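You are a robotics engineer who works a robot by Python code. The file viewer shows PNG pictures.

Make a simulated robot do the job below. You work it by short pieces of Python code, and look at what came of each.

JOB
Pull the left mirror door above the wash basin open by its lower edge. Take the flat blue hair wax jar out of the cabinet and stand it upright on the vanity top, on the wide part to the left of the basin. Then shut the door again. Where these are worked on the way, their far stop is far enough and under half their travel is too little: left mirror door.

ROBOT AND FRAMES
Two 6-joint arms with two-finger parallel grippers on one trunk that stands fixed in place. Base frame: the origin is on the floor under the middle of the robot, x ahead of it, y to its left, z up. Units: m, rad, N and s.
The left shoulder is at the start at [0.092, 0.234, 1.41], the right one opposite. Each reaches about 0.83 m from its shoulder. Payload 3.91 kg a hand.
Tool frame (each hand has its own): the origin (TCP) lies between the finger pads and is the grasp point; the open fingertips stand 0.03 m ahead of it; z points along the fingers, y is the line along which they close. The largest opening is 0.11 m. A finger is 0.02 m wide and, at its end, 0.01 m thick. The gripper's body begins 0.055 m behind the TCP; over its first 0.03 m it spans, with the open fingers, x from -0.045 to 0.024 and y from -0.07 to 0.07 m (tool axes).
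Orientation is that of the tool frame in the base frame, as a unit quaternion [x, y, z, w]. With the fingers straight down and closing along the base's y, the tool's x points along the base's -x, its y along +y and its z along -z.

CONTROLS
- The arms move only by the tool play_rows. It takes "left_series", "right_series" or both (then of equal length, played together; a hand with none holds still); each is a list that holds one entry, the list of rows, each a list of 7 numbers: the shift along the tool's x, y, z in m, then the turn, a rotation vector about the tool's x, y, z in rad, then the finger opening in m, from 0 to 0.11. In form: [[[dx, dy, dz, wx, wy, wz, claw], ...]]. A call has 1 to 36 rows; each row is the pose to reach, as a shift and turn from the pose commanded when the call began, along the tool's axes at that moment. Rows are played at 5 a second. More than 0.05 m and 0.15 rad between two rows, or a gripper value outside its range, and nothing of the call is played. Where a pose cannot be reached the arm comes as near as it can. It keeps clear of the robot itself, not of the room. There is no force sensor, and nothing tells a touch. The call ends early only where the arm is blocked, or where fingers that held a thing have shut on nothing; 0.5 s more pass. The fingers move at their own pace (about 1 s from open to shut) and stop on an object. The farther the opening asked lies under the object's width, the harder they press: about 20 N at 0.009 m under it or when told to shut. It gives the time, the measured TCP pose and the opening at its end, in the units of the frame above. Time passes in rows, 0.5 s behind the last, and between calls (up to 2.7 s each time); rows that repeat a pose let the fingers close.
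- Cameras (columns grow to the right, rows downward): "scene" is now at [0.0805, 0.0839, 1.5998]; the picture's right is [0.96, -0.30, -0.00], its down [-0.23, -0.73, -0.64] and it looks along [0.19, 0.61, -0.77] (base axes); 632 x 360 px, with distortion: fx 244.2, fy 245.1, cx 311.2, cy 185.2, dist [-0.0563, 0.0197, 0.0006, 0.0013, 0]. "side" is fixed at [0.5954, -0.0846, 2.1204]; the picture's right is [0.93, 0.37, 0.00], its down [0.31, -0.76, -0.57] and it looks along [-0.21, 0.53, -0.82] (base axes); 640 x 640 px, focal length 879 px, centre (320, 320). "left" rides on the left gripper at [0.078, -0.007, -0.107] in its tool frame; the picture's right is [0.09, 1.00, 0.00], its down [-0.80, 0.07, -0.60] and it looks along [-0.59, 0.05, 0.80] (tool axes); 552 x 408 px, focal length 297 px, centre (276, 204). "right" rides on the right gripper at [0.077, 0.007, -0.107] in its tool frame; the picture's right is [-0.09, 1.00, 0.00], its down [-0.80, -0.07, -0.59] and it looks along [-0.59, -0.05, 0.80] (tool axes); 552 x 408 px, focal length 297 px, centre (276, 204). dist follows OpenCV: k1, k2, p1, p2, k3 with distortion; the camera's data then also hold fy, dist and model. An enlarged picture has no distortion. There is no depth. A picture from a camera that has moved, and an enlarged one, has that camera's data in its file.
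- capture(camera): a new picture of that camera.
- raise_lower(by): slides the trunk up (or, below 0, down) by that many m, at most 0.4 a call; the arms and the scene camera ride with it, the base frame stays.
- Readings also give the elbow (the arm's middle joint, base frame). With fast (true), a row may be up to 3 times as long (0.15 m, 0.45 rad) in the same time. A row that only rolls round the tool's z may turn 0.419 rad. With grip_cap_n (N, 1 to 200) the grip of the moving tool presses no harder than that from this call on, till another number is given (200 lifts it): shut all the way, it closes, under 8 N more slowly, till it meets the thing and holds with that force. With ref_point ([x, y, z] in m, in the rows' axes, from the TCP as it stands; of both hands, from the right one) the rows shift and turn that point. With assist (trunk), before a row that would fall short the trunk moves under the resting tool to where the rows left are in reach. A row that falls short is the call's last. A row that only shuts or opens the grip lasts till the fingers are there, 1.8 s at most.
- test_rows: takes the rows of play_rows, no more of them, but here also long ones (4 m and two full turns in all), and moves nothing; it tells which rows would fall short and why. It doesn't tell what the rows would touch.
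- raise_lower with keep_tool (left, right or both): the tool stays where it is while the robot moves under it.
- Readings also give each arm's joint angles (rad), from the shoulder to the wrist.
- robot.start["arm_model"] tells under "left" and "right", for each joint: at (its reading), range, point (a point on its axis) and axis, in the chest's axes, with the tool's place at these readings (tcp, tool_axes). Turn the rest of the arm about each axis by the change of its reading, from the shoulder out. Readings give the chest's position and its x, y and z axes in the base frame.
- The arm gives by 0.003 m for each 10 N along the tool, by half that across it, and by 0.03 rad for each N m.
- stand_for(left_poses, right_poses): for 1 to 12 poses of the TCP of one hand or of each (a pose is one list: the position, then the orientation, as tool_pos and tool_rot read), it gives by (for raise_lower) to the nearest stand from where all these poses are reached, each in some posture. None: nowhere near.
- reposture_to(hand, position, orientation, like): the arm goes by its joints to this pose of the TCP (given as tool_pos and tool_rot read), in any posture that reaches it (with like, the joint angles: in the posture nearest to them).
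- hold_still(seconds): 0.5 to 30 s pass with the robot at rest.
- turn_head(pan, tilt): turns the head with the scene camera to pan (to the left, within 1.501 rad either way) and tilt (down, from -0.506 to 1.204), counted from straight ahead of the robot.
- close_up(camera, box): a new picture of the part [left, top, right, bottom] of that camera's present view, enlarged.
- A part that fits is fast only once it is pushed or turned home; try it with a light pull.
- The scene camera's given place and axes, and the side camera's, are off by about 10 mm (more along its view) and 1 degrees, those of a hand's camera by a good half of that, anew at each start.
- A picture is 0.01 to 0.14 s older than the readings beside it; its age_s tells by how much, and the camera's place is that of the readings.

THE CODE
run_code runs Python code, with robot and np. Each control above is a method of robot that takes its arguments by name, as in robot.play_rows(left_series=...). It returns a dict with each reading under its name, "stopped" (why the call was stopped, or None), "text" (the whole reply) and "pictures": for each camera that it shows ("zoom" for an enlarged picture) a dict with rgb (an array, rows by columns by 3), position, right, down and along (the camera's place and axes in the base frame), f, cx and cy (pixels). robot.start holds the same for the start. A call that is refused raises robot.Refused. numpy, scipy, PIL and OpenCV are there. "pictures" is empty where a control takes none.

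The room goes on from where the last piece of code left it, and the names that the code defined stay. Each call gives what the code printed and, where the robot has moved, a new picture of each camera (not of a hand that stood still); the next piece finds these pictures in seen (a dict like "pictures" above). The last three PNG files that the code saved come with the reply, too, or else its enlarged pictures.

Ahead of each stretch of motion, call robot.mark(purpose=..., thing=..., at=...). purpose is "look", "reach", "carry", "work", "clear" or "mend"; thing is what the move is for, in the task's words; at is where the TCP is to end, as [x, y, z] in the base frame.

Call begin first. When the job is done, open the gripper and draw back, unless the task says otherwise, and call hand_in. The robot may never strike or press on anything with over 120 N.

Request:
begin()

```text
The code runs in /workdir/runs/start0.
time_s: 0.0
left_tool_pos: [0.2009, 0.3079, 1.5135]
left_tool_rot: [0.0, 1.0, 0.0, -0.001]
left_width: 0.1099
left_joint angles: [0.771, 2.515, 0.0, 2.236, 2.751, -1.71, 0.557]
left_elbow: [-0.0494, 0.4492, 1.6437]
right_tool_pos: [0.6406, -0.2347, 1.116]
right_tool_rot: [-0.001, 1.0, 0.0, 0.0]
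right_width: 0.1102
right_joint angles: [0.857, 0.199, 0.0, 1.185, 0.241, -2.018, 0.145]
right_elbow: [0.3704, -0.2688, 1.2019]
trunk travel left (down, up): [-0.9, 0.04]
chest position: [0.0057, 0.0014, 1.4052]
chest axes: [[1.0, 0.0, -0.0031], [0.0, 1.0, -0.0008], [0.0031, 0.0008, 1.0]]
head pan, tilt: [1.271, 0.876]
at 0 s; pictures: scene, right, left, side
```

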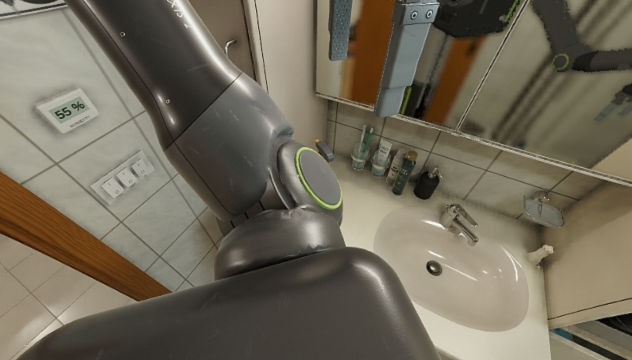

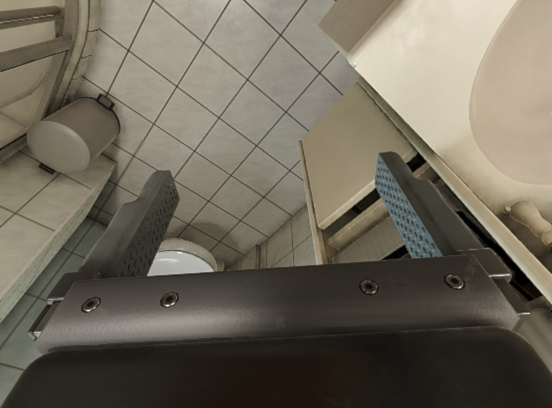

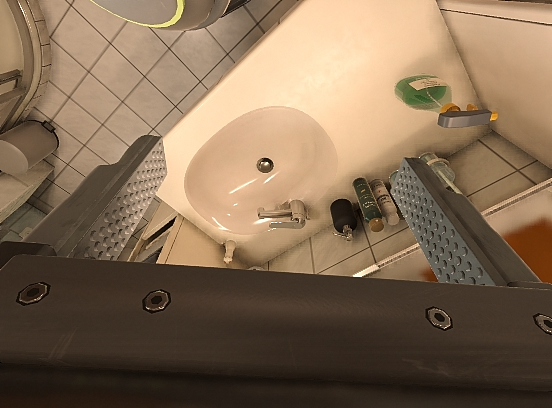

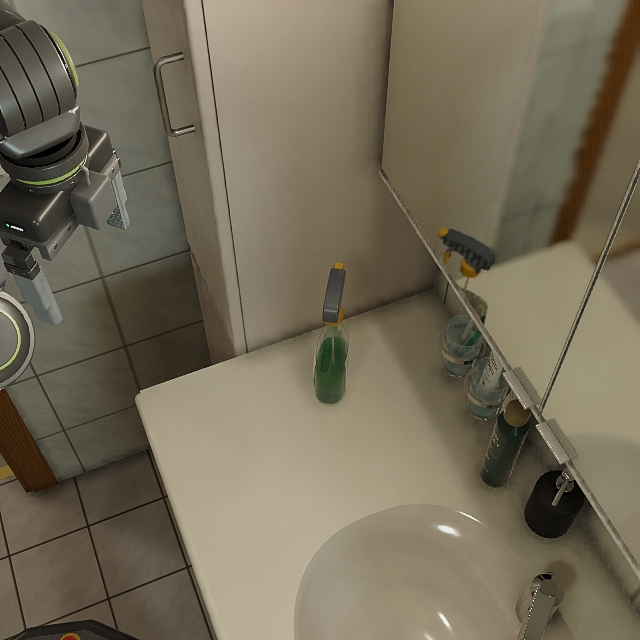

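```python
import numpy as np, json
from PIL import Image
s=robot.start
print(s.keys())
for k,v in s.items():
    if k not in('pictures','text'): print(k,v)
for c,p in s['pictures'].items():
    print(c,{k:(v if k!='rgb' else v.shape) for k,v in p.items()})
r=robot.close_up(camera='side',box=[460,330,620,490])
print(r['text'])
r=robot.close_up(camera='scene',box=[300,0,632,190])
```

```text
dict_keys(['stopped', 'text', 'time_s', 'left_tool_pos', 'left_tool_rot', 'left_width', 'left_joint angles', 'left_elbow', 'right_tool_pos', 'right_tool_rot', 'right_width', 'right_joint angles', 'right_elbow', 'trunk travel left (down, up)', 'chest position', 'chest axes', 'head pan, tilt', 'pictures', 'arm_model'])
stopped None
time_s 0.0
left_tool_pos [0.2009, 0.3079, 1.5135]
left_tool_rot [0.0, 1.0, 0.0, -0.001]
left_width 0.1099
left_joint angles [0.771, 2.515, 0.0, 2.236, 2.751, -1.71, 0.557]
left_elbow [-0.0494, 0.4492, 1.6437]
right_tool_pos [0.6406, -0.2347, 1.116]
right_tool_rot [-0.001, 1.0, 0.0, 0.0]
right_width 0.1102
right_joint angles [0.857, 0.199, 0.0, 1.185, 0.241, -2.018, 0.145]
right_elbow [0.3704, -0.2688, 1.2019]
trunk travel left (down, up) [-0.9, 0.04]
chest position [0.0057, 0.0014, 1.4052]
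chest axes [[1.0, 0.0, -0.0031], [0.0, 1.0, -0.0008], [0.0031, 0.0008, 1.0]]
head pan, tilt [1.271, 0.876]
arm_model {'left': {'at': [0.77109, 2.51589, 0.0, 2.23559, 2.75099, -1.70972, 0.55728], 'range': [[-1.15192, 2.96706], [-0.40143, 2.56563], [0.0, 0.0], [0.03491, 2.51327], [-2.86234, 2.86234], [-2.00713, 2.00713], [-3.00197, 3.00197]], 'point': [[0.0757, 0.1639, 0.0005], [0.0878, 0.2327, 0.0054], [0.0407, 0.2988, 0.072], [-0.0548, 0.4497, 0.2409], [0.0248, 0.4088, 0.2724], [0.1903, 0.3053, 0.3003], [0.1906, 0.3054, 0.2453]], 'axis': [[0.0008, -0.9687, -0.2482], [0.7151, -0.1729, 0.6773], [0.0, 0.0, 0.0], [0.5364, 0.7571, -0.373], [-0.8393, 0.5248, -0.1418], [-0.5296, -0.8482, -0.0043], [-0.0051, -0.0018, 1.0]], 'slides': [False, False, False, False, False, False, False], 'tcp': [0.1913, 0.3057, 0.1103], 'tool_axes': [[-1.0, 0.0008, -0.0051], [0.0008, 1.0, 0.0018], [0.0051, 0.0018, -1.0]]}, 'right': {'at': [0.85783, 0.19984, 0.0, 1.18438, 0.24138, -2.01847, 0.14556], 'range': [[-1.15192, 2.96706], [-0.40143, 2.56563], [0.0, 0.0], [0.03491, 2.51327], [-2.86234, 2.86234], [-2.00713, 2.00713], [-3.00197, 3.00197]], 'point': [[0.0757, -0.1661, 0.0003], [0.0888, -0.2346, 0.0061], [0.1683, -0.2464, -0.0615], [0.3669, -0.2703, -0.2043], [0.4586, -0.2617, -0.1811], [0.6339, -0.2359, -0.0947], [0.6342, -0.2359, -0.1497]], 'axis': [[-0.0008, -0.9691, 0.2466], [-0.6519, -0.1866, -0.735], [0.0, 0.0, 0.0], [0.0373, -0.976, 0.2146], [0.8893, 0.1304, 0.4384], [0.1452, -0.9894, -0.0003], [0.006, 0.0011, -1.0]], 'slides': [False, False, False, False, False, False, False], 'tcp': [0.6351, -0.2357, -0.2847], 'tool_axes': [[-1.0, -0.0001, -0.006], [-0.0001, 1.0, 0.0011], [0.006, 0.0011, -1.0]]}}
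scene {'position': array([0.0805, 0.0839, 1.5998]), 'right': array([ 0.9554, -0.2954, -0.0027]), 'down': array([-0.2288, -0.734 , -0.6395]), 'along': array([ 0.1869,  0.6115, -0.7688]), 'f': 244.2, 'cx': 311.2, 'cy': 185.2, 'fy': 245.1, 'dist': array([-0.0563,  0.0197,  0.0006,  0.0013,  0.    ]), 'model': 'radial', 'age_s': 0.017, 'rgb': (360, 632, 3)}
right {'position': array([ 0.5632, -0.2264,  1.2237]), 'right': array([ 8.680e-02,  9.962e-01, -9.000e-04]), 'down': array([ 0.8017, -0.0693,  0.5937]), 'along': array([ 0.5914, -0.0523, -0.8047]), 'f': 296.8, 'cx': 276.0, 'cy': 204.0, 'age_s': 0.038, 'rgb': (408, 552, 3)}
left {'position': array([0.122 , 0.3003, 1.6196]), 'right': array([-0.0872,  0.9962, -0.    ]), 'down': array([0.8019, 0.0702, 0.5932]), 'along': array([ 0.591 ,  0.0516, -0.805 ]), 'f': 296.8, 'cx': 276.0, 'cy': 204.0, 'age_s': 0.046, 'rgb': (408, 552, 3)}
side {'position': array([ 0.5954, -0.0846,  2.1204]), 'right': array([0.9277, 0.3733, 0.    ]), 'down': array([ 0.3058, -0.7599, -0.5736]), 'along': array([-0.2142,  0.5322, -0.8191]), 'f': 879.2, 'cx': 320.0, 'cy': 320.0, 'age_s': 0.086, 'rgb': (640, 640, 3)}
4.00 times; it has an f, cx and cy of its own
at 0 s; pictures: 002_zoom.png, 003_zoom.png
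```

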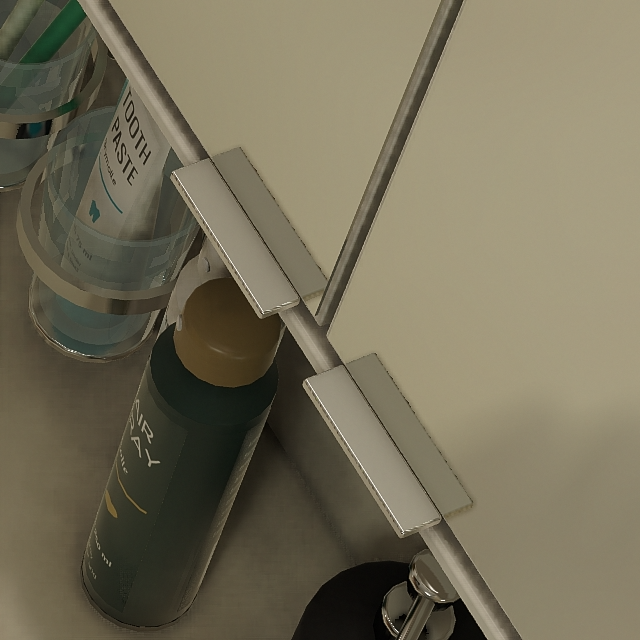

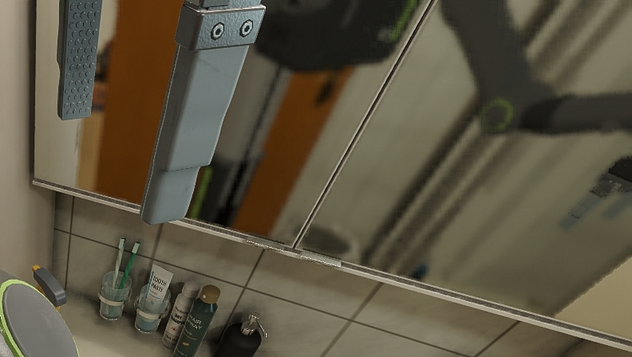

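```python
import cv2
from scipy.spatial.transform import Rotation as Rot
np.set_printoptions(precision=4,suppress=True)
def ray(p,u,v):
    if 'dist' in p and p.get('dist') is not None:
        K=np.array([[p['f'],0,p['cx']],[0,p.get('fy',p['f']),p['cy']],[0,0,1]])
        x,y=cv2.undistortPointsIter(np.array([[[u,v]]],float),K,np.array(p['dist']),None,None,(3,100,1e-9))[0,0]
    else:
        x=(u-p['cx'])/p['f'];y=(v-p['cy'])/p['f']
    d=np.array(p['along'])+x*np.array(p['right'])+y*np.array(p['down'])
    return np.array(p['position']),d/np.linalg.norm(d)
def proj(p,X):
    d=np.array(X)-p['position'];z=d@p['along'];x=d@p['right']/z;y=d@p['down']/z
    if 'dist' in p and p.get('dist') is not None:
        k1,k2,p1,p2,k3=p['dist'];r2=x*x+y*y;f=1+k1*r2+k2*r2*r2+k3*r2**3
        x,y=x*f+2*p1*x*y+p2*(r2+2*x*x),y*f+p1*(r2+2*y*y)+2*p2*x*y
    return np.array([p['cx']+p['f']*x,p['cy']+p.get('fy',p['f'])*y])
def tri(*rs):
    A=np.zeros((3,3));b=np.zeros(3)
    for o,d in rs:
        M=np.eye(3)-np.outer(d,d);A+=M;b+=M@o
    X=np.linalg.solve(A,b)
    return X,[round(float(np.linalg.norm(np.cross(X-o,d))),4) for o,d in rs]
def onz(r,z):
    o,d=r;return o+d*(z-o[2])/d[2]
def save(p,name,scale=1):
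    im=Image.fromarray(p['rgb'] if isinstance(p,dict) else p)
    if scale!=1: im=im.resize((int(im.width*scale),int(im.height*scale)),Image.LANCZOS)
    im.save(name)
P0=s['pictures']
zs=robot.close_up(camera='side',box=[460,330,620,490])['pictures']['zoom']
zc=robot.close_up(camera='scene',box=[415,105,505,156])['pictures']['zoom']
zl=robot.close_up(camera='left',box=[330,160,552,300])['pictures']['zoom']
zc2=robot.close_up(camera='scene',box=[295,70,385,121])['pictures']['zoom']
save(zc,'a.png',1.5);save(zl,'b.png',1.5);save(zc2,'c.png',1.5)
for z in (zs,zc,zl,zc2): print({k:(v if k!='rgb' else v.shape) for k,v in z.items()})
```

```text
{'position': array([ 0.5954, -0.0846,  2.1204]), 'right': array([0.9277, 0.3733, 0.    ]), 'down': array([ 0.3058, -0.7599, -0.5736]), 'along': array([-0.2142,  0.5322, -0.8191]), 'f': 3516.8, 'cx': -560.0, 'cy': -40.0, 'age_s': 0.086, 'rgb': (640, 640, 3)}
{'position': array([0.0805, 0.0839, 1.5998]), 'right': array([ 0.9554, -0.2954, -0.0027]), 'down': array([-0.2288, -0.734 , -0.6395]), 'along': array([ 0.1869,  0.6115, -0.7688]), 'f': 1625.6, 'cx': -697.2, 'cy': 551.4, 'age_s': 0.017, 'rgb': (357, 632, 3)}
{'position': array([0.122 , 0.3003, 1.6196]), 'right': array([-0.0872,  0.9962, -0.    ]), 'down': array([0.8019, 0.0702, 0.5932]), 'along': array([ 0.591 ,  0.0516, -0.805 ]), 'f': 737.9, 'cx': -134.3, 'cy': 139.4, 'age_s': 0.046, 'rgb': (408, 552, 3)}
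{'position': array([0.0805, 0.0839, 1.5998]), 'right': array([ 0.9554, -0.2954, -0.0027]), 'down': array([-0.2288, -0.734 , -0.6395]), 'along': array([ 0.1869,  0.6115, -0.7688]), 'f': 1667.4, 'cx': 116.5, 'cy': 796.4, 'age_s': 0.017, 'rgb': (357, 632, 3)}
at 0 s; pictures: a.png, b.png, c.png
```

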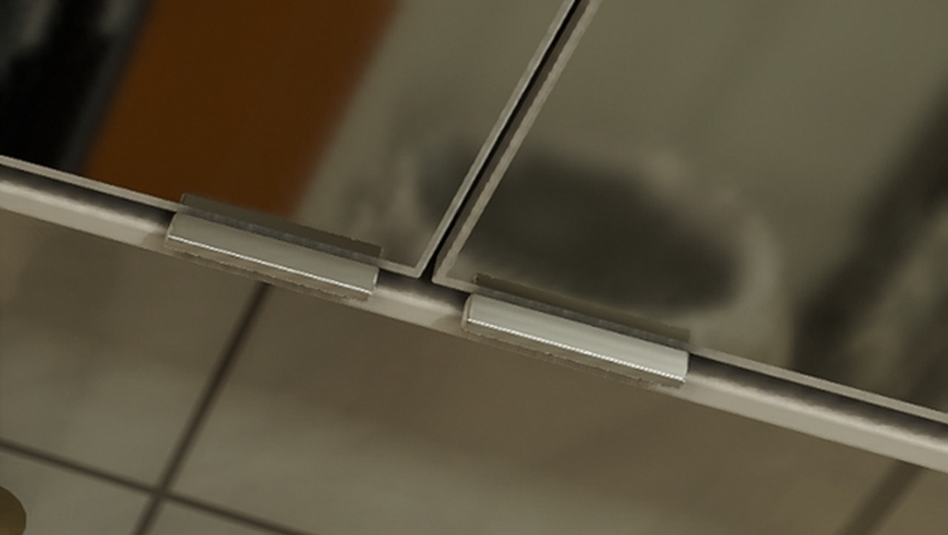

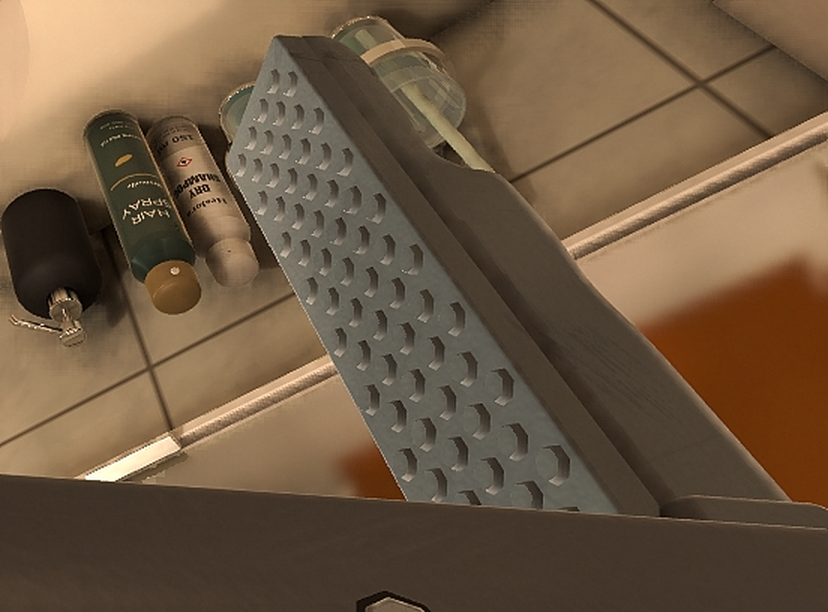

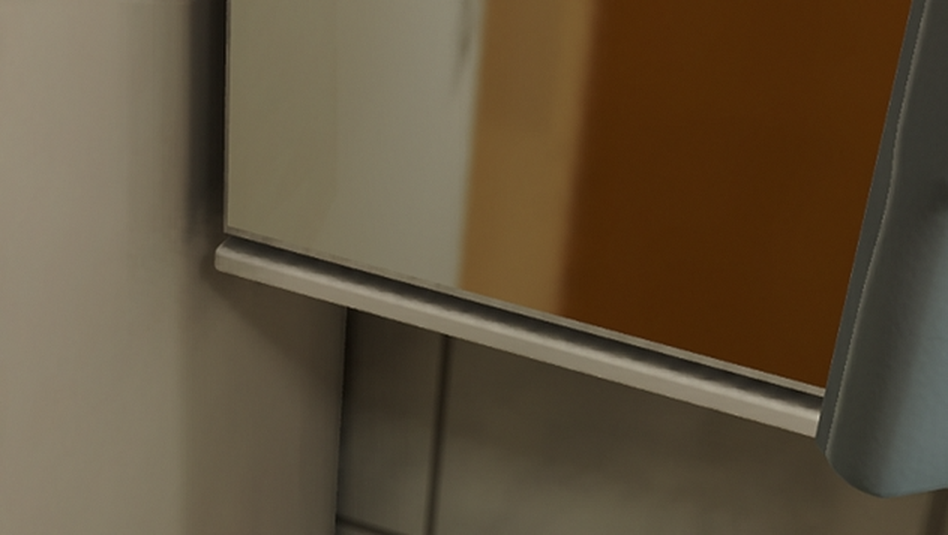

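```python
k=1.5
pts={
'Ltab_frontL':[ray(zs,171,174),ray(zc,166/k,238/k),ray(zl,170/k,435/k)],
'Ltab_frontR':[ray(zs,262,314),ray(zc,374/k,289/k)],
'Ltab_backL':[ray(zs,210,158),ray(zc,177/k,213/k)],
'Ltab_backR':[ray(zs,300,299),ray(zc,379/k,266/k)],
'Rtab_frontL':[ray(zs,304,381),ray(zc,466/k,321/k)],
'Rtab_frontR':[ray(zs,402,533),ray(zc,685/k,377/k)],
'door_corner':[ray(zs,318,319),ray(zc,420/k,277/k)],
'door_hinge_corner':[ray(P0['side'],381,167),ray(zc2,225/k,233/k)],
'soap_top':[ray(P0['side'],567,472),ray(P0['scene'],436,169),ray(zl,72/k,335/k)],
'spraycan_top':[ray(zs,228,320),ray(P0['scene'],413,154),ray(zl,176/k,293/k)],
'drain':[ray(P0['scene'],434,268),ray(P0['left'],265,165)],
'spray_nozzle':[ray(P0['side'],339,265),ray(P0['left'],495,116),ray(P0['scene'],317,141)],
'vanity_backL':[ray(P0['side'],433,288),ray(P0['left'],493,131)],
}
X={}
for n,r in pts.items():
    X[n],e=tri(*r);print(n,X[n],e)
for c in P0: save(P0[c],f'{c}0.png',2)
```

```text
Ltab_frontL [0.5953 0.5524 1.1629] [0.0053, 0.009, 0.0134]
Ltab_frontR [0.6325 0.505  1.1631] [0.0028, 0.0028]
Ltab_backL [0.6032 0.5554 1.1609] [0.0032, 0.0032]
Ltab_backR [0.6422 0.5149 1.162 ] [0.0031, 0.0031]
Rtab_frontL [0.6504 0.4874 1.1613] [0.0033, 0.0033]
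Rtab_frontR [0.6896 0.4477 1.1627] [0.0031, 0.0031]
door_corner [0.6493 0.5078 1.1631] [0.0044, 0.0044]
door_hinge_corner [0.3266 0.8323 1.1616] [0.0027, 0.0027]
soap_top [0.7286 0.5703 0.9301] [0.0045, 0.0154, 0.0153]
spraycan_top [0.6314 0.6136 0.9889] [0.0054, 0.0104, 0.0141]
drain [0.719  0.307  0.5408] [0.0003, 0.0003]
spray_nozzle [0.2983 0.7475 1.0227] [0.0072, 0.0152, 0.0102]
vanity_backL [0.414  0.9609 0.7721] [0.015, 0.015]
at 0 s; pictures: right0.png, left0.png, side0.png
```

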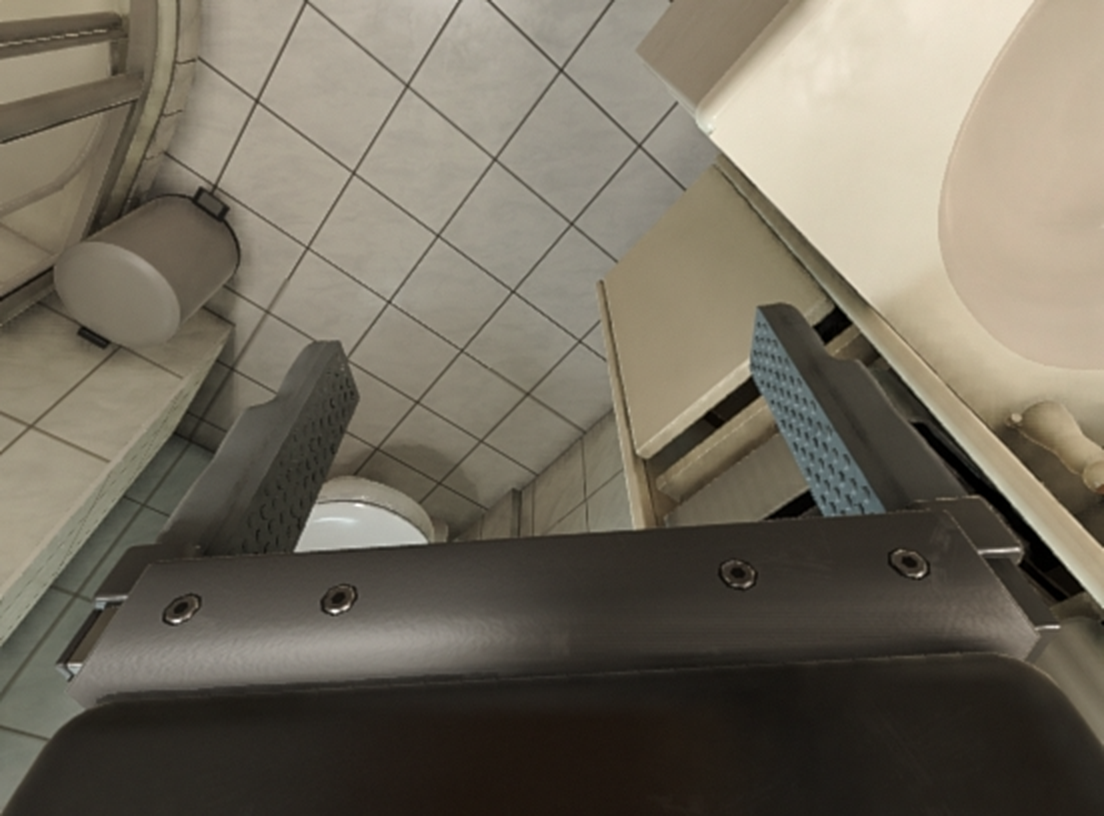

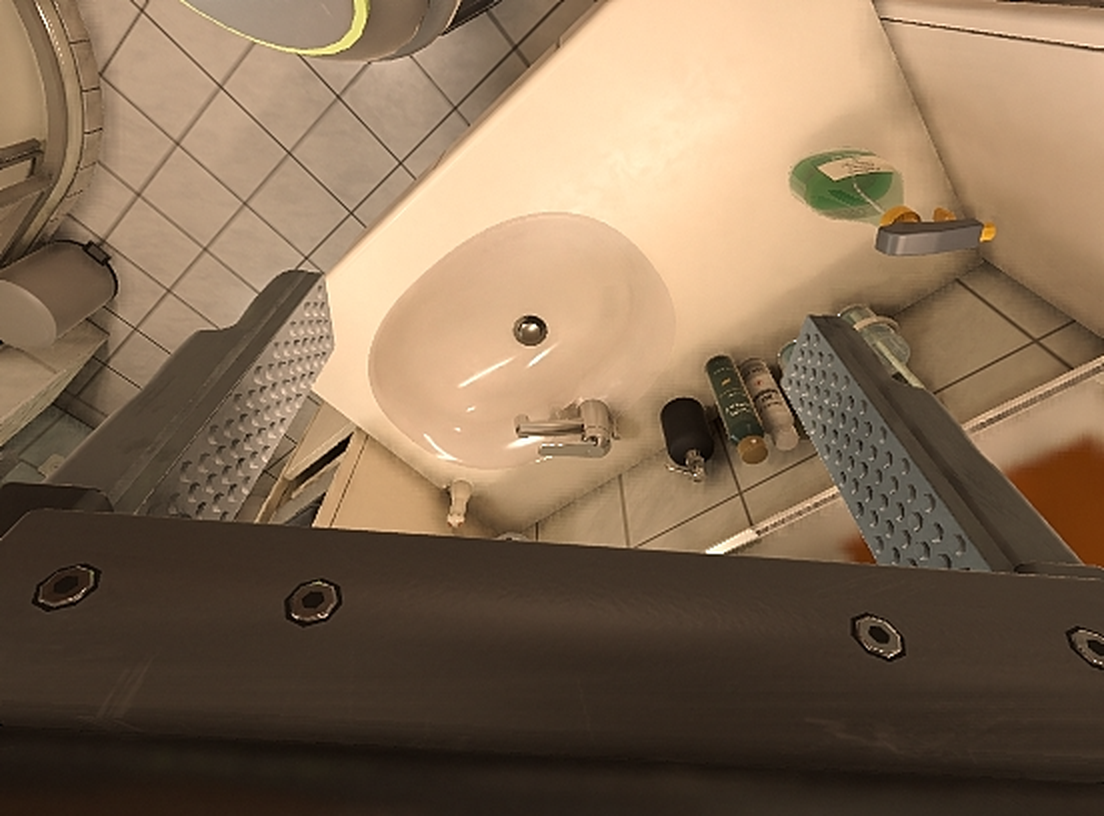

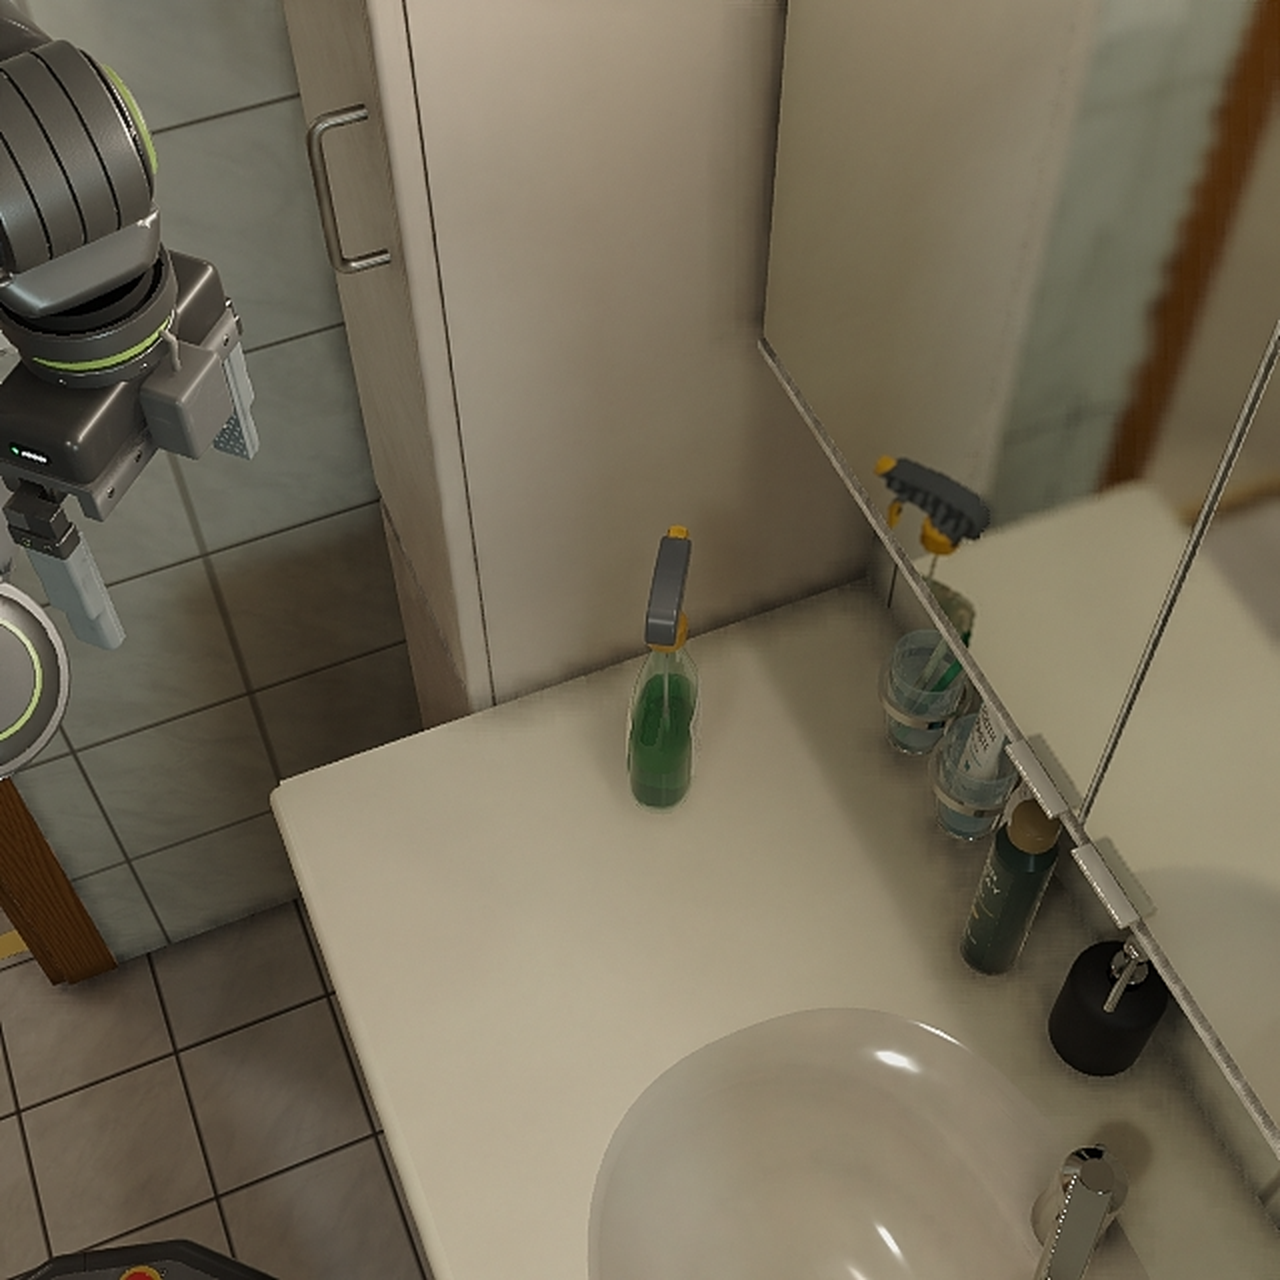

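```python
from scipy.optimize import least_squares
AM=s['arm_model']
CH0=np.array(s['chest position']);CA0=np.array(s['chest axes']).T
def fk(q,hand='left',ch=None,ca=None,full=False):
    ch=CH0 if ch is None else ch; ca=CA0 if ca is None else ca
    m=AM[hand];R=np.eye(3);t=np.zeros(3);P=[];Ts=[]
    for i in range(7):
        p=np.array(m['point'][i]);a=np.array(m['axis'][i])
        P.append(ch+ca@(R@p+t))
        if np.linalg.norm(a)>0:
            a=a/np.linalg.norm(a);th=q[i]-m['at'][i]
            K=np.array([[0,-a[2],a[1]],[a[2],0,-a[0]],[-a[1],a[0],0]])
            Ri=np.eye(3)+np.sin(th)*K+(1-np.cos(th))*K@K
            t=R@(p-Ri@p)+t;R=R@Ri
    pos=ch+ca@(R@np.array(m['tcp'])+t);Rt=ca@R@np.array(m['tool_axes']).T
    return (pos,Rt,np.array(P)) if full else (pos,Rt)
print(fk(s['left_joint angles'],full=True)); print(fk(s['right_joint angles'],'right'))
IDX=[0,1,3,4,5,6]
def ik(pos,Rt,q0,hand='left',ch=None):
    rg=np.array(AM[hand]['range'])[IDX]
    def f(x):
        q=np.zeros(7);q[IDX]=x;p,R=fk(q,hand,ch)
        return np.r_[p-pos,0.3*Rot.from_matrix(R@Rt.T).as_rotvec()]
    x0=np.clip(np.array(q0)[IDX],rg[:,0]+1e-4,rg[:,1]-1e-4)
    r=least_squares(f,x0,bounds=(rg[:,0],rg[:,1]),max_nfev=60)
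    q=np.zeros(7);q[IDX]=r.x
    return q,np.linalg.norm(r.fun)
def allik(pos,Rt,hand='left',ch=None,n=30):
    rg=np.array(AM[hand]['range']);out=[];rng=np.random.default_rng(0)
    for i in range(n):
        q,e=ik(pos,Rt,rng.uniform(rg[:,0],rg[:,1]),hand,ch)
        if e<1e-3 and not any(np.abs(q-o).max()<0.05 for o in out): out.append(q)
    return out
U=np.array([1,-1,0])/2**.5;N=np.array([1,1,0])/2**.5;Z=np.array([0,0,1.])
def W(u,n,z): return u*U+n*N+z*Z
def toW(p): p=np.array(p);return np.array([p@U,p@N,p[...,2]]).T
def Rz(a): return Rot.from_rotvec([0,0,a]).as_matrix()
H=W(-0.355,0.822,0)
def tabpose(th,yaw,side,ut=0.065,nt=0.81,zt=1.161):
    zz=Rz(yaw)@N; yy=Z*side; xx=np.cross(yy,zz)
    R=np.c_[xx,yy,zz];p=W(ut,nt,zt)-0.025*zz
    return H+Rz(-th)@(p-H),Rz(-th)@R
for yaw in (0,20,40):
  for side in (1,-1):
    p,R=tabpose(0,np.radians(yaw),side)
    for q in allik(p,R,n=14):
        print('yaw',yaw,'side',side,'camdir u',round(R[:,0]@U,2))
        for th in range(0,81,5):
            p,R_=tabpose(np.radians(th),np.radians(yaw),side)
            q,e=ik(p,R_,q);P=fk(q,full=True)[2]
            if th%20==0 or th==70: print('   ',th,q[IDX].round(2),round(e,3),'elb',toW(P[3]).round(2),'wr',toW(P[5]).round(2))
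```

```text
(array([0.1973, 0.3072, 1.5145]), array([[-1.    ,  0.0018,  0.0012],
       [ 0.0018,  1.    ,  0.0007],
       [-0.0012,  0.0007, -1.    ]]), array([[ 0.0814,  0.1653,  1.4053],
       [ 0.0935,  0.2341,  1.4101],
       [ 0.0467,  0.3003,  1.4768],
       [-0.0482,  0.4515,  1.6458],
       [ 0.0315,  0.4106,  1.6771],
       [ 0.197 ,  0.307 ,  1.7045],
       [ 0.1971,  0.3071,  1.6495]]))
(array([ 0.6398, -0.2342,  1.1183]), array([[-1.    , -0.001 ,  0.0031],
       [-0.001 ,  1.    ,  0.0006],
       [-0.0031,  0.0006, -1.    ]]))
yaw 0 side 1 camdir u -1.0
    0 [0.23 0.46 1.61 2.25 0.89 2.81] 0.0 elb [-0.15  0.4   1.11] wr [0.06 0.59 1.16]
    20 [-0.23  0.51  2.11  2.42  0.69  2.73] 0.0 elb [-0.27  0.3   1.1 ] wr [-0.04  0.47  1.16]
    40 [-0.7   0.66  2.39  2.25  0.45  3.  ] 0.04 elb [-0.39  0.22  1.19] wr [-0.14  0.36  1.18]
    60 [-1.04  0.68  2.51  2.15  0.23  3.  ] 0.157 elb [-0.44  0.16  1.28] wr [-0.19  0.29  1.2 ]
    70 [-1.15  0.74  2.51  2.12  0.13  3.  ] 0.225 elb [-0.45  0.16  1.32] wr [-0.21  0.28  1.2 ]
    80 [-0.79  0.94  0.83  2.86 -2.01  2.15] 0.154 elb [-0.43  0.28  1.27] wr [-0.55  0.43  1.05]
yaw 0 side 1 camdir u -1.0
    0 [ 0.23  0.46  1.61 -0.89 -0.89 -0.33] 0.0 elb [-0.15  0.4   1.1 ] wr [0.06 0.59 1.16]
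    20 [-0.23  0.51  2.11 -0.73 -0.69 -0.41] 0.0 elb [-0.27  0.3   1.1 ] wr [-0.04  0.47  1.16]
    40 [-0.79  0.82  2.29 -1.42 -0.47  0.53] 0.0 elb [-0.42  0.24  1.24] wr [-0.18  0.38  1.16]
    60 [-1.15  1.02  1.99 -2.52 -0.92  1.67] 0.033 elb [-0.46  0.24  1.36] wr [-0.33  0.36  1.13]
    70 [-1.15  1.03  1.66 -2.79 -1.3   1.94] 0.053 elb [-0.46  0.25  1.36] wr [-0.42  0.38  1.1 ]
    80 [-1.15  1.09  1.34 -2.86 -1.67  2.07] 0.049 elb [-0.46  0.27  1.37] wr [-0.51  0.4   1.12]
yaw 0 side -1 camdir u 1.0
    0 [ 0.23  0.46  1.61 -0.89 -0.89  2.81] 0.0 elb [-0.15  0.4   1.1 ] wr [0.06 0.59 1.16]
    20 [-0.23  0.51  2.11 -0.73 -0.69  2.73] 0.0 elb [-0.27  0.3   1.1 ] wr [-0.04  0.47  1.16]
    40 [-0.7   0.66  2.39 -0.89 -0.45  3.  ] 0.04 elb [-0.39  0.22  1.19] wr [-0.14  0.36  1.18]
    60 [-1.04  0.68  2.51 -1.   -0.23  3.  ] 0.157 elb [-0.44  0.16  1.28] wr [-0.19  0.29  1.2 ]
    70 [-1.15  0.74  2.51 -1.02 -0.13  3.  ] 0.225 elb [-0.45  0.16  1.32] wr [-0.21  0.28  1.2 ]
    80 [-1.15  1.08  1.34  0.22  1.67  2.06] 0.045 elb [-0.46  0.26  1.37] wr [-0.51  0.39  1.11]
yaw 0 side -1 camdir u 1.0
    0 [ 0.23  0.46  1.61  2.26  0.89 -0.33] 0.0 elb [-0.15  0.4   1.11] wr [0.07 0.59 1.16]
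    20 [-0.23  0.51  2.11  2.42  0.69 -0.41] 0.0 elb [-0.27  0.3   1.1 ] wr [-0.04  0.47  1.16]
    40 [-0.79  0.82  2.29  1.72  0.47  0.53] 0.0 elb [-0.42  0.24  1.24] wr [-0.18  0.38  1.16]
    60 [-1.15  1.02  1.99  0.63  0.92  1.67] 0.033 elb [-0.46  0.24  1.36] wr [-0.33  0.36  1.13]
    70 [-1.15  1.03  1.66  0.35  1.3   1.94] 0.053 elb [-0.46  0.25  1.36] wr [-0.42  0.38  1.1 ]
    80 [-1.15  1.08  1.34  0.22  1.67  2.06] 0.045 elb [-0.46  0.26  1.37] wr [-0.51  0.39  1.11]
yaw 20 side 1 camdir u -0.94
    0 [0.4  0.33 1.42 2.   1.2  2.88] 0.0 elb [-0.07  0.41  1.11] wr [0.14 0.61 1.16]
    20 [-0.08  0.24  2.07  2.14  0.95  2.64] 0.0 elb [-0.17  0.28  1.06] wr [0.04 0.45 1.16]
    40 [-0.67  0.41  2.39  2.11  0.59  2.94] 0.0 elb [-0.34  0.16  1.15] wr [-0.11  0.34  1.16]
    60 [-1.04  0.48  2.51  2.05  0.38  3.  ] 0.115 elb [-0.41  0.1   1.25] wr [-0.18  0.27  1.19]
    70 [-1.15  0.54  2.51  2.05  0.31  3.  ] 0.187 elb [-0.43  0.1   1.29] wr [-0.2   0.26  1.19]
    80 [-1.15  0.66  2.48  2.09  0.28  3.  ] 0.265 elb [-0.44  0.13  1.31] wr [-0.22  0.27  1.19]
yaw 20 side 1 camdir u -0.94
    0 [ 0.4   0.33  1.42 -1.14 -1.2  -0.26] 0.0 elb [-0.07  0.41  1.11] wr [0.14 0.61 1.16]
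    20 [-0.08  0.24  2.07 -1.   -0.95 -0.5 ] 0.0 elb [-0.17  0.27  1.06] wr [0.04 0.45 1.16]
    40 [-0.67  0.4   2.39 -1.03 -0.59 -0.2 ] 0.0 elb [-0.34  0.16  1.15] wr [-0.11  0.34  1.16]
    60 [-1.15  0.77  2.19 -2.17 -0.72  1.23] 0.031 elb [-0.45  0.16  1.32] wr [-0.27  0.3   1.14]
    70 [-1.15  0.83  1.82 -2.59 -1.08  1.72] 0.071 elb [-0.46  0.18  1.33] wr [-0.37  0.32  1.09]
    80 [-1.15  0.92  1.41 -2.76 -1.51  1.98] 0.074 elb [-0.46  0.21  1.34] wr [-0.49  0.34  1.08]
yaw 20 side -1 camdir u 0.94
    0 [ 0.4   0.33  1.42 -1.14 -1.2   2.88] 0.0 elb [-0.07  0.41  1.11] wr [0.14 0.61 1.16]
    20 [-0.08  0.24  2.07 -1.   -0.95  2.64] 0.0 elb [-0.17  0.27  1.06] wr [0.04 0.45 1.16]
    40 [-0.67  0.4   2.39 -1.03 -0.59  2.94] 0.0 elb [-0.34  0.16  1.15] wr [-0.11  0.34  1.16]
    60 [-1.04  0.48  2.51 -1.09 -0.38  3.  ] 0.115 elb [-0.41  0.1   1.25] wr [-0.18  0.27  1.19]
    70 [-1.15  0.54  2.51 -1.09 -0.31  3.  ] 0.187 elb [-0.43  0.1   1.29] wr [-0.2   0.26  1.19]
    80 [-1.15  0.66  2.48 -1.05 -0.28  3.  ] 0.265 elb [-0.44  0.13  1.31] wr [-0.22  0.27  1.19]
yaw 20 side -1 camdir u 0.94
    0 [ 0.4   0.33  1.42  2.    1.2  -0.26] 0.0 elb [-0.07  0.41  1.11] wr [0.14 0.61 1.16]
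    20 [-0.08  0.24  2.07  2.14  0.95 -0.5 ] 0.0 elb [-0.17  0.28  1.06] wr [0.04 0.45 1.16]
    40 [-0.67  0.41  2.39  2.11  0.59 -0.2 ] 0.0 elb [-0.34  0.16  1.15] wr [-0.11  0.34  1.16]
    60 [-1.15  0.77  2.19  0.97  0.72  1.23] 0.031 elb [-0.45  0.16  1.32] wr [-0.27  0.3   1.14]
    70 [-1.15  0.83  1.82  0.56  1.08  1.72] 0.072 elb [-0.46  0.18  1.33] wr [-0.37  0.32  1.09]
    80 [-1.15  0.92  1.41  0.38  1.51  1.98] 0.074 elb [-0.46  0.21  1.34] wr [-0.49  0.34  1.08]
yaw 40 side 1 camdir u -0.77
    0 [ 0.62  0.28  1.08 -1.29 -1.5  -0.12] 0.0 elb [-0.    0.44  1.15] wr [0.2  0.65 1.16]
    20 [ 0.09  0.09  1.91 -1.31 -1.22 -0.45] 0.0 elb [-0.09  0.28  1.06] wr [0.11 0.47 1.16]
    40 [-0.52  0.01  2.38 -1.16 -0.74 -0.47] 0.0 elb [-0.22  0.11  1.09] wr [-0.04  0.33  1.16]
    60 [-1.15  0.49  2.37 -1.79 -0.65  0.7 ] 0.009 elb [-0.42  0.08  1.28] wr [-0.22  0.25  1.16]
    70 [-1.15  0.61  2.05 -2.25 -0.86  1.29] 0.072 elb [-0.44  0.12  1.3 ] wr [-0.29  0.27  1.1 ]
    80 [-1.15  0.75  1.58 -2.56 -1.29  1.78] 0.096 elb [-0.45  0.16  1.32] wr [-0.43  0.28  1.06]
yaw 40 side -1 camdir u 0.77
    0 [ 0.62  0.28  1.08  1.85  1.5  -0.12] 0.0 elb [-0.    0.44  1.15] wr [0.2  0.65 1.16]
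    20 [ 0.09  0.09  1.91  1.83  1.22 -0.45] 0.0 elb [-0.09  0.28  1.06] wr [0.11 0.47 1.16]
    40 [-0.52  0.01  2.38  1.98  0.74 -0.47] 0.0 elb [-0.22  0.11  1.09] wr [-0.04  0.33  1.16]
    60 [-1.15  0.49  2.37  1.35  0.65  0.7 ] 0.009 elb [-0.42  0.08  1.28] wr [-0.22  0.25  1.16]
    70 [-1.15  0.61  2.05  0.89  0.86  1.28] 0.072 elb [-0.44  0.12  1.3 ] wr [-0.29  0.27  1.1 ]
    80 [-1.15  0.75  1.58  0.59  1.29  1.78] 0.096 elb [-0.45  0.16  1.32] wr [-0.43  0.28  1.06]
at 0 s; pictures: none, as the robot has not moved
```

```python
def onpl(r,nrm,c):
    o,d=r;return o+d*(c-o@nrm)/(d@nrm)
S=P0['side'];L=P0['left'];Rr=P0['right'];C=P0['scene']
for n,r in {
 'tall gap at vanity':[ray(S,247.5,352.5),ray(L,440,9)],
 'vanity backL':[ray(S,433,288),ray(L,493,131)],
 'white bottle top':[ray(C,551,247),ray(L,228,260)],
 'white bottle base':[ray(C,533,259),ray(L,230,244),ray(Rr,515,208)],
 'spout':[ray(C,474,238),ray(L,260,211)],
 'tile x':[ray(zl,700/1.5,83/1.5),ray(zc2,428/1.5,545/1.5)],
}.items():
    x,e=tri(*r);print(n,toW(x),e)
for z in (0.78,0.80,0.82,0.85):
    print(z,[toW(onz(ray(S,*p),z)).round(3)[:2] for p in [(247.5,352.5),(235,356),(433,288),(138,395),(219,638),(330,398),(420,505),(320,552),(296,630)]])
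    print('   L',[toW(onz(ray(L,*p),z)).round(3)[:2] for p in [(440,9),(493,131),(300,2),(165,136),(156,194),(260,265),(337,160),(422,92)]])
    print('   R',[toW(onz(ray(Rr,*p),z)).round(3)[:2] for p in [(349,58),(398,2),(548,258)]])
print('floor',[toW(onz(ray(S,*p),0)).round(3) for p in [(60,481),(148,450),(27,491)]])
print('tall cab front', [toW(onpl(ray(S,*p),U,-0.365)).round(3) for p in [(235,356),(192,2),(202,2),(247.5,352.5)]])
for nn in (0.55,0.6):print('tall cab far', [toW(onpl(ray(S,*p),N,nn)).round(3) for p in [(143,2),(190,248),(211,364),(183,56),(194,129)]])
```

```text
tall gap at vanity [-0.408   0.5949  0.7249] [0.007, 0.007]
vanity backL [-0.3868  0.9722  0.7721] [0.015, 0.015]
white bottle top [0.5878 0.8513 0.7991] [0.0001, 0.0001]
white bottle base [0.5317 0.7924 0.784 ] [0.0114, 0.0101, 0.0033]
spout [0.321  0.7435 0.8148] [0.0044, 0.0044]
tile x [-0.4003  1.1379  0.8159] [0.0046, 0.0046]
0.78 [array([-0.368,  0.58 ]), array([-0.37 ,  0.556]), array([-0.367,  0.957]), array([-0.36 ,  0.372]), array([0.089, 0.365]), array([-0.222,  0.68 ]), array([0.018, 0.735]), array([0.027, 0.555]), array([0.123, 0.475])]
   L [array([-0.394,  0.583]), array([-0.396,  0.981]), array([-0.149,  0.359]), array([0.364, 0.363]), array([0.56 , 0.475]), array([0.524, 0.97 ]), array([0.012, 0.764]), array([-0.282,  0.738])]
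   R [array([0.556, 0.365]), array([0.475, 0.364]), array([0.544, 0.987])]
0.8 [array([-0.356,  0.577]), array([-0.357,  0.554]), array([-0.354,  0.948]), array([-0.348,  0.372]), array([0.095, 0.365]), array([-0.212,  0.675]), array([0.025, 0.729]), array([0.033, 0.552]), array([0.128, 0.473])]
   L [array([-0.388,  0.576]), array([-0.39 ,  0.965]), array([-0.148,  0.357]), array([0.352, 0.362]), array([0.543, 0.471]), array([0.509, 0.954]), array([0.009, 0.753]), array([-0.278,  0.727])]
   R [array([0.556, 0.36 ]), array([0.478, 0.359]), array([0.545, 0.953])]
0.82 [array([-0.343,  0.573]), array([-0.345,  0.551]), array([-0.342,  0.939]), array([-0.335,  0.372]), array([0.1  , 0.365]), array([-0.201,  0.67 ]), array([0.032, 0.724]), array([0.04 , 0.549]), array([0.134, 0.471])]
   L [array([-0.382,  0.569]), array([-0.383,  0.948]), array([-0.148,  0.356]), array([0.341, 0.36 ]), array([0.527, 0.467]), array([0.493, 0.938]), array([0.006, 0.742]), array([-0.274,  0.717])]
   R [array([0.556, 0.354]), array([0.482, 0.353]), array([0.546, 0.92 ])]
0.85 [array([-0.324,  0.569]), array([-0.326,  0.546]), array([-0.323,  0.926]), array([-0.316,  0.371]), array([0.109, 0.365]), array([-0.186,  0.663]), array([0.042, 0.715]), array([0.05 , 0.545]), array([0.142, 0.469])]
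   L [array([-0.372,  0.559]), array([-0.374,  0.924]), array([-0.147,  0.354]), array([0.323, 0.358]), array([0.502, 0.461]), array([0.47 , 0.914]), array([0.001, 0.725]), array([-0.269,  0.701])]
   R [array([0.556, 0.345]), array([0.488, 0.344]), array([0.546, 0.869])]
floor [array([-0.68 ,  0.118,  0.   ]), array([-0.676,  0.355,  0.   ]), array([-0.685,  0.033,  0.   ])]
tall cab front [array([-0.365,  0.555,  0.788]), array([-0.365,  0.565,  1.517]), array([-0.365,  0.577,  1.514]), array([-0.365,  0.579,  0.785])]
tall cab far [array([-0.585,  0.55 ,  1.379]), array([-0.581,  0.55 ,  0.854]), array([-0.593,  0.55 ,  0.431]), array([-0.384,  0.55 ,  1.434]), array([-0.386,  0.55 ,  1.315])]
tall cab far [array([-0.867,  0.6  ,  1.183]), array([-0.862,  0.6  ,  0.519]), array([-0.877,  0.6  , -0.017]), array([-0.613,  0.6  ,  1.252]), array([-0.616,  0.6  ,  1.102])]
at 0 s; pictures: none, as the robot has not moved
```

```python
for dz in (0,0.035):
  ch=CH0+Z*dz
  for th in (50,55,60,65,70,75,80,85,90):
    row=[]
    for yaw in (0,10,20,30,40,50,60,70,80,90,100,110,120,135):
        p,R=tabpose(np.radians(th),np.radians(yaw),-1,ut=0.055)
        q,e=ik(p,R,[-0.9,0.7,0,2.1,1.0,0.8,1.0],ch=ch)
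        row.append(f'{yaw}:{q[0]:.2f}/{q[3]:.2f}' if e<1e-3 else f'{yaw}:--')
    print(dz,th,' '.join(row))
# arm radius from the scene picture
P=fk(s['left_joint angles'],full=True)[2]
ax=(P[2]-P[1]);ax/=np.linalg.norm(ax)
for uv in [(68,1),(195,1),(120,80),(225,55),(165,150),(265,92)]:
    o,d=ray(C,*uv);nn=np.cross(d,ax);nn/=np.linalg.norm(nn);x,_=tri((o,d),(P[1],ax));print(uv,round((o-P[1])@nn,3),round((x-P[1])@ax,3))
Rl=Rot.from_quat(s['left_tool_rot']).as_matrix();pl=np.array(s['left_tool_pos'])
z1=robot.close_up(camera='side',box=[0,180,160,340])['pictures']['zoom']
z2=robot.close_up(camera='scene',box=[280,0,500,125])['pictures']['zoom']
def draw(p,pts,name,scale=1,col=(255,0,0),lines=()):
    im=cv2.resize(p['rgb'].copy(),None,fx=scale,fy=scale,interpolation=cv2.INTER_CUBIC)
    for x in pts:
        uv=proj(p,x)*scale
        if np.all(np.abs(uv)<1e4): cv2.circle(im,(int(round(uv[0])),int(round(uv[1]))),2,col,-1)
    for a,b in lines:
        ua=proj(p,a)*scale;ub=proj(p,b)*scale
        cv2.line(im,tuple(int(round(v)) for v in ua),tuple(int(round(v)) for v in ub),(0,255,0),1)
    Image.fromarray(im).save(name)
tips=[pl+Rl@np.array([x,y,z]) for x in(-.01,.01) for y in (-.055,.055) for z in (0.03,0.0)]
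draw(z1,tips,'a.png',1.5);draw(z2,tips,'b.png',1.5);draw(L,tips,'c.png',2)
```

```text
0 50 0:-1.10/2.20 10:-1.06/2.29 20:-1.00/2.36 30:-0.94/2.41 40:-0.86/2.45 50:-0.78/2.45 60:-0.68/2.44 70:-0.58/2.40 80:-0.46/2.35 90:-0.34/2.27 100:-0.21/2.19 110:-0.10/2.10 120:0.00/2.01 135:--
0 55 0:-- 10:-- 20:-1.15/2.30 30:-1.10/2.37 40:-1.03/2.42 50:-0.95/2.46 60:-0.86/2.47 70:-0.76/2.46 80:-0.65/2.42 90:-0.52/2.37 100:-0.39/2.31 110:-0.26/2.23 120:-0.15/2.15 135:--
0 60 0:-- 10:-- 20:-- 30:-- 40:-- 50:-1.11/2.42 60:-1.03/2.46 70:-0.94/2.47 80:-0.83/2.47 90:-0.71/2.44 100:-0.57/2.40 110:-0.44/2.34 120:-0.31/2.27 135:--
0 65 0:-- 10:-- 20:-- 30:-- 40:-- 50:-- 60:-- 70:-1.11/2.45 80:-1.01/2.47 90:-0.89/2.47 100:-0.76/2.46 110:-0.62/2.42 120:-0.48/2.37 135:-0.30/2.26
0 70 0:-- 10:-- 20:-- 30:-- 40:-- 50:-- 60:-- 70:-- 80:-- 90:-1.06/2.47 100:-0.94/2.48 110:-0.80/2.46 120:-0.66/2.43 135:-0.46/2.36
0 75 0:-- 10:-- 20:-- 30:-- 40:-- 50:-- 60:-- 70:-- 80:-- 90:-- 100:-1.11/2.46 110:-0.98/2.47 120:-0.84/2.47 135:-0.63/2.42
0 80 0:-- 10:-- 20:-- 30:-- 40:-- 50:-- 60:-- 70:-- 80:-- 90:-- 100:-- 110:-1.14/2.44 120:-1.01/2.46 135:-0.80/2.45
0 85 0:-- 10:-- 20:-- 30:-- 40:-- 50:-- 60:-- 70:-- 80:-- 90:-- 100:-- 110:-- 120:-- 135:-0.97/2.44
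0 90 0:-- 10:-- 20:-- 30:-- 40:-- 50:-- 60:-- 70:-- 80:-- 90:-- 100:-- 110:-- 120:-- 135:-1.13/2.40
0.035 50 0:-1.01/2.10 10:-0.99/2.18 20:-0.96/2.25 30:-0.91/2.30 40:-0.85/2.33 50:-0.78/2.34 60:-0.69/2.32 70:-0.59/2.29 80:-0.48/2.23 90:-0.36/2.17 100:-0.24/2.09 110:-0.13/2.01 120:-0.03/1.91 135:--
0.035 55 0:-1.10/2.04 10:-1.10/2.12 20:-1.08/2.20 30:-1.04/2.26 40:-0.99/2.31 50:-0.93/2.34 60:-0.85/2.35 70:-0.76/2.34 80:-0.66/2.31 90:-0.54/2.26 100:-0.42/2.20 110:-0.29/2.13 120:-0.18/2.05 135:--
0.035 60 0:-- 10:-- 20:-- 30:-- 40:-1.12/2.26 50:-1.07/2.31 60:-1.00/2.34 70:-0.92/2.35 80:-0.83/2.35 90:-0.72/2.32 100:-0.59/2.28 110:-0.46/2.23 120:-0.34/2.16 135:--
0.035 65 0:-- 10:-- 20:-- 30:-- 40:-- 50:-- 60:-1.14/2.30 70:-1.07/2.33 80:-0.98/2.35 90:-0.88/2.35 100:-0.76/2.34 110:-0.63/2.30 120:-0.50/2.25 135:-0.33/2.16
0.035 70 0:-- 10:-- 20:-- 30:-- 40:-- 50:-- 60:-- 70:-- 80:-1.12/2.32 90:-1.03/2.35 100:-0.92/2.35 110:-0.80/2.34 120:-0.67/2.32 135:-0.48/2.24
0.035 75 0:-- 10:-- 20:-- 30:-- 40:-- 50:-- 60:-- 70:-- 80:-- 90:-- 100:-1.07/2.34 110:-0.96/2.35 120:-0.83/2.34 135:-0.64/2.30
0.035 80 0:-- 10:-- 20:-- 30:-- 40:-- 50:-- 60:-- 70:-- 80:-- 90:-- 100:-- 110:-1.10/2.32 120:-0.98/2.34 135:-0.80/2.33
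0.035 85 0:-- 10:-- 20:-- 30:-- 40:-- 50:-- 60:-- 70:-- 80:-- 90:-- 100:-- 110:-- 120:-1.12/2.30 135:-0.94/2.32
0.035 90 0:-1.06/1.00 10:-1.15/1.10 20:-- 30:-- 40:-- 50:-- 60:-- 70:-- 80:-- 90:-- 100:-- 110:-- 120:-- 135:-1.08/2.28
(68, 1) -0.032 0.231
(195, 1) 0.05 0.177
(120, 80) -0.043 0.161
(225, 55) 0.042 0.128
(165, 150) -0.053 0.094
(265, 92) 0.05 0.082
at 0 s; pictures: a.png, b.png, c.png
```

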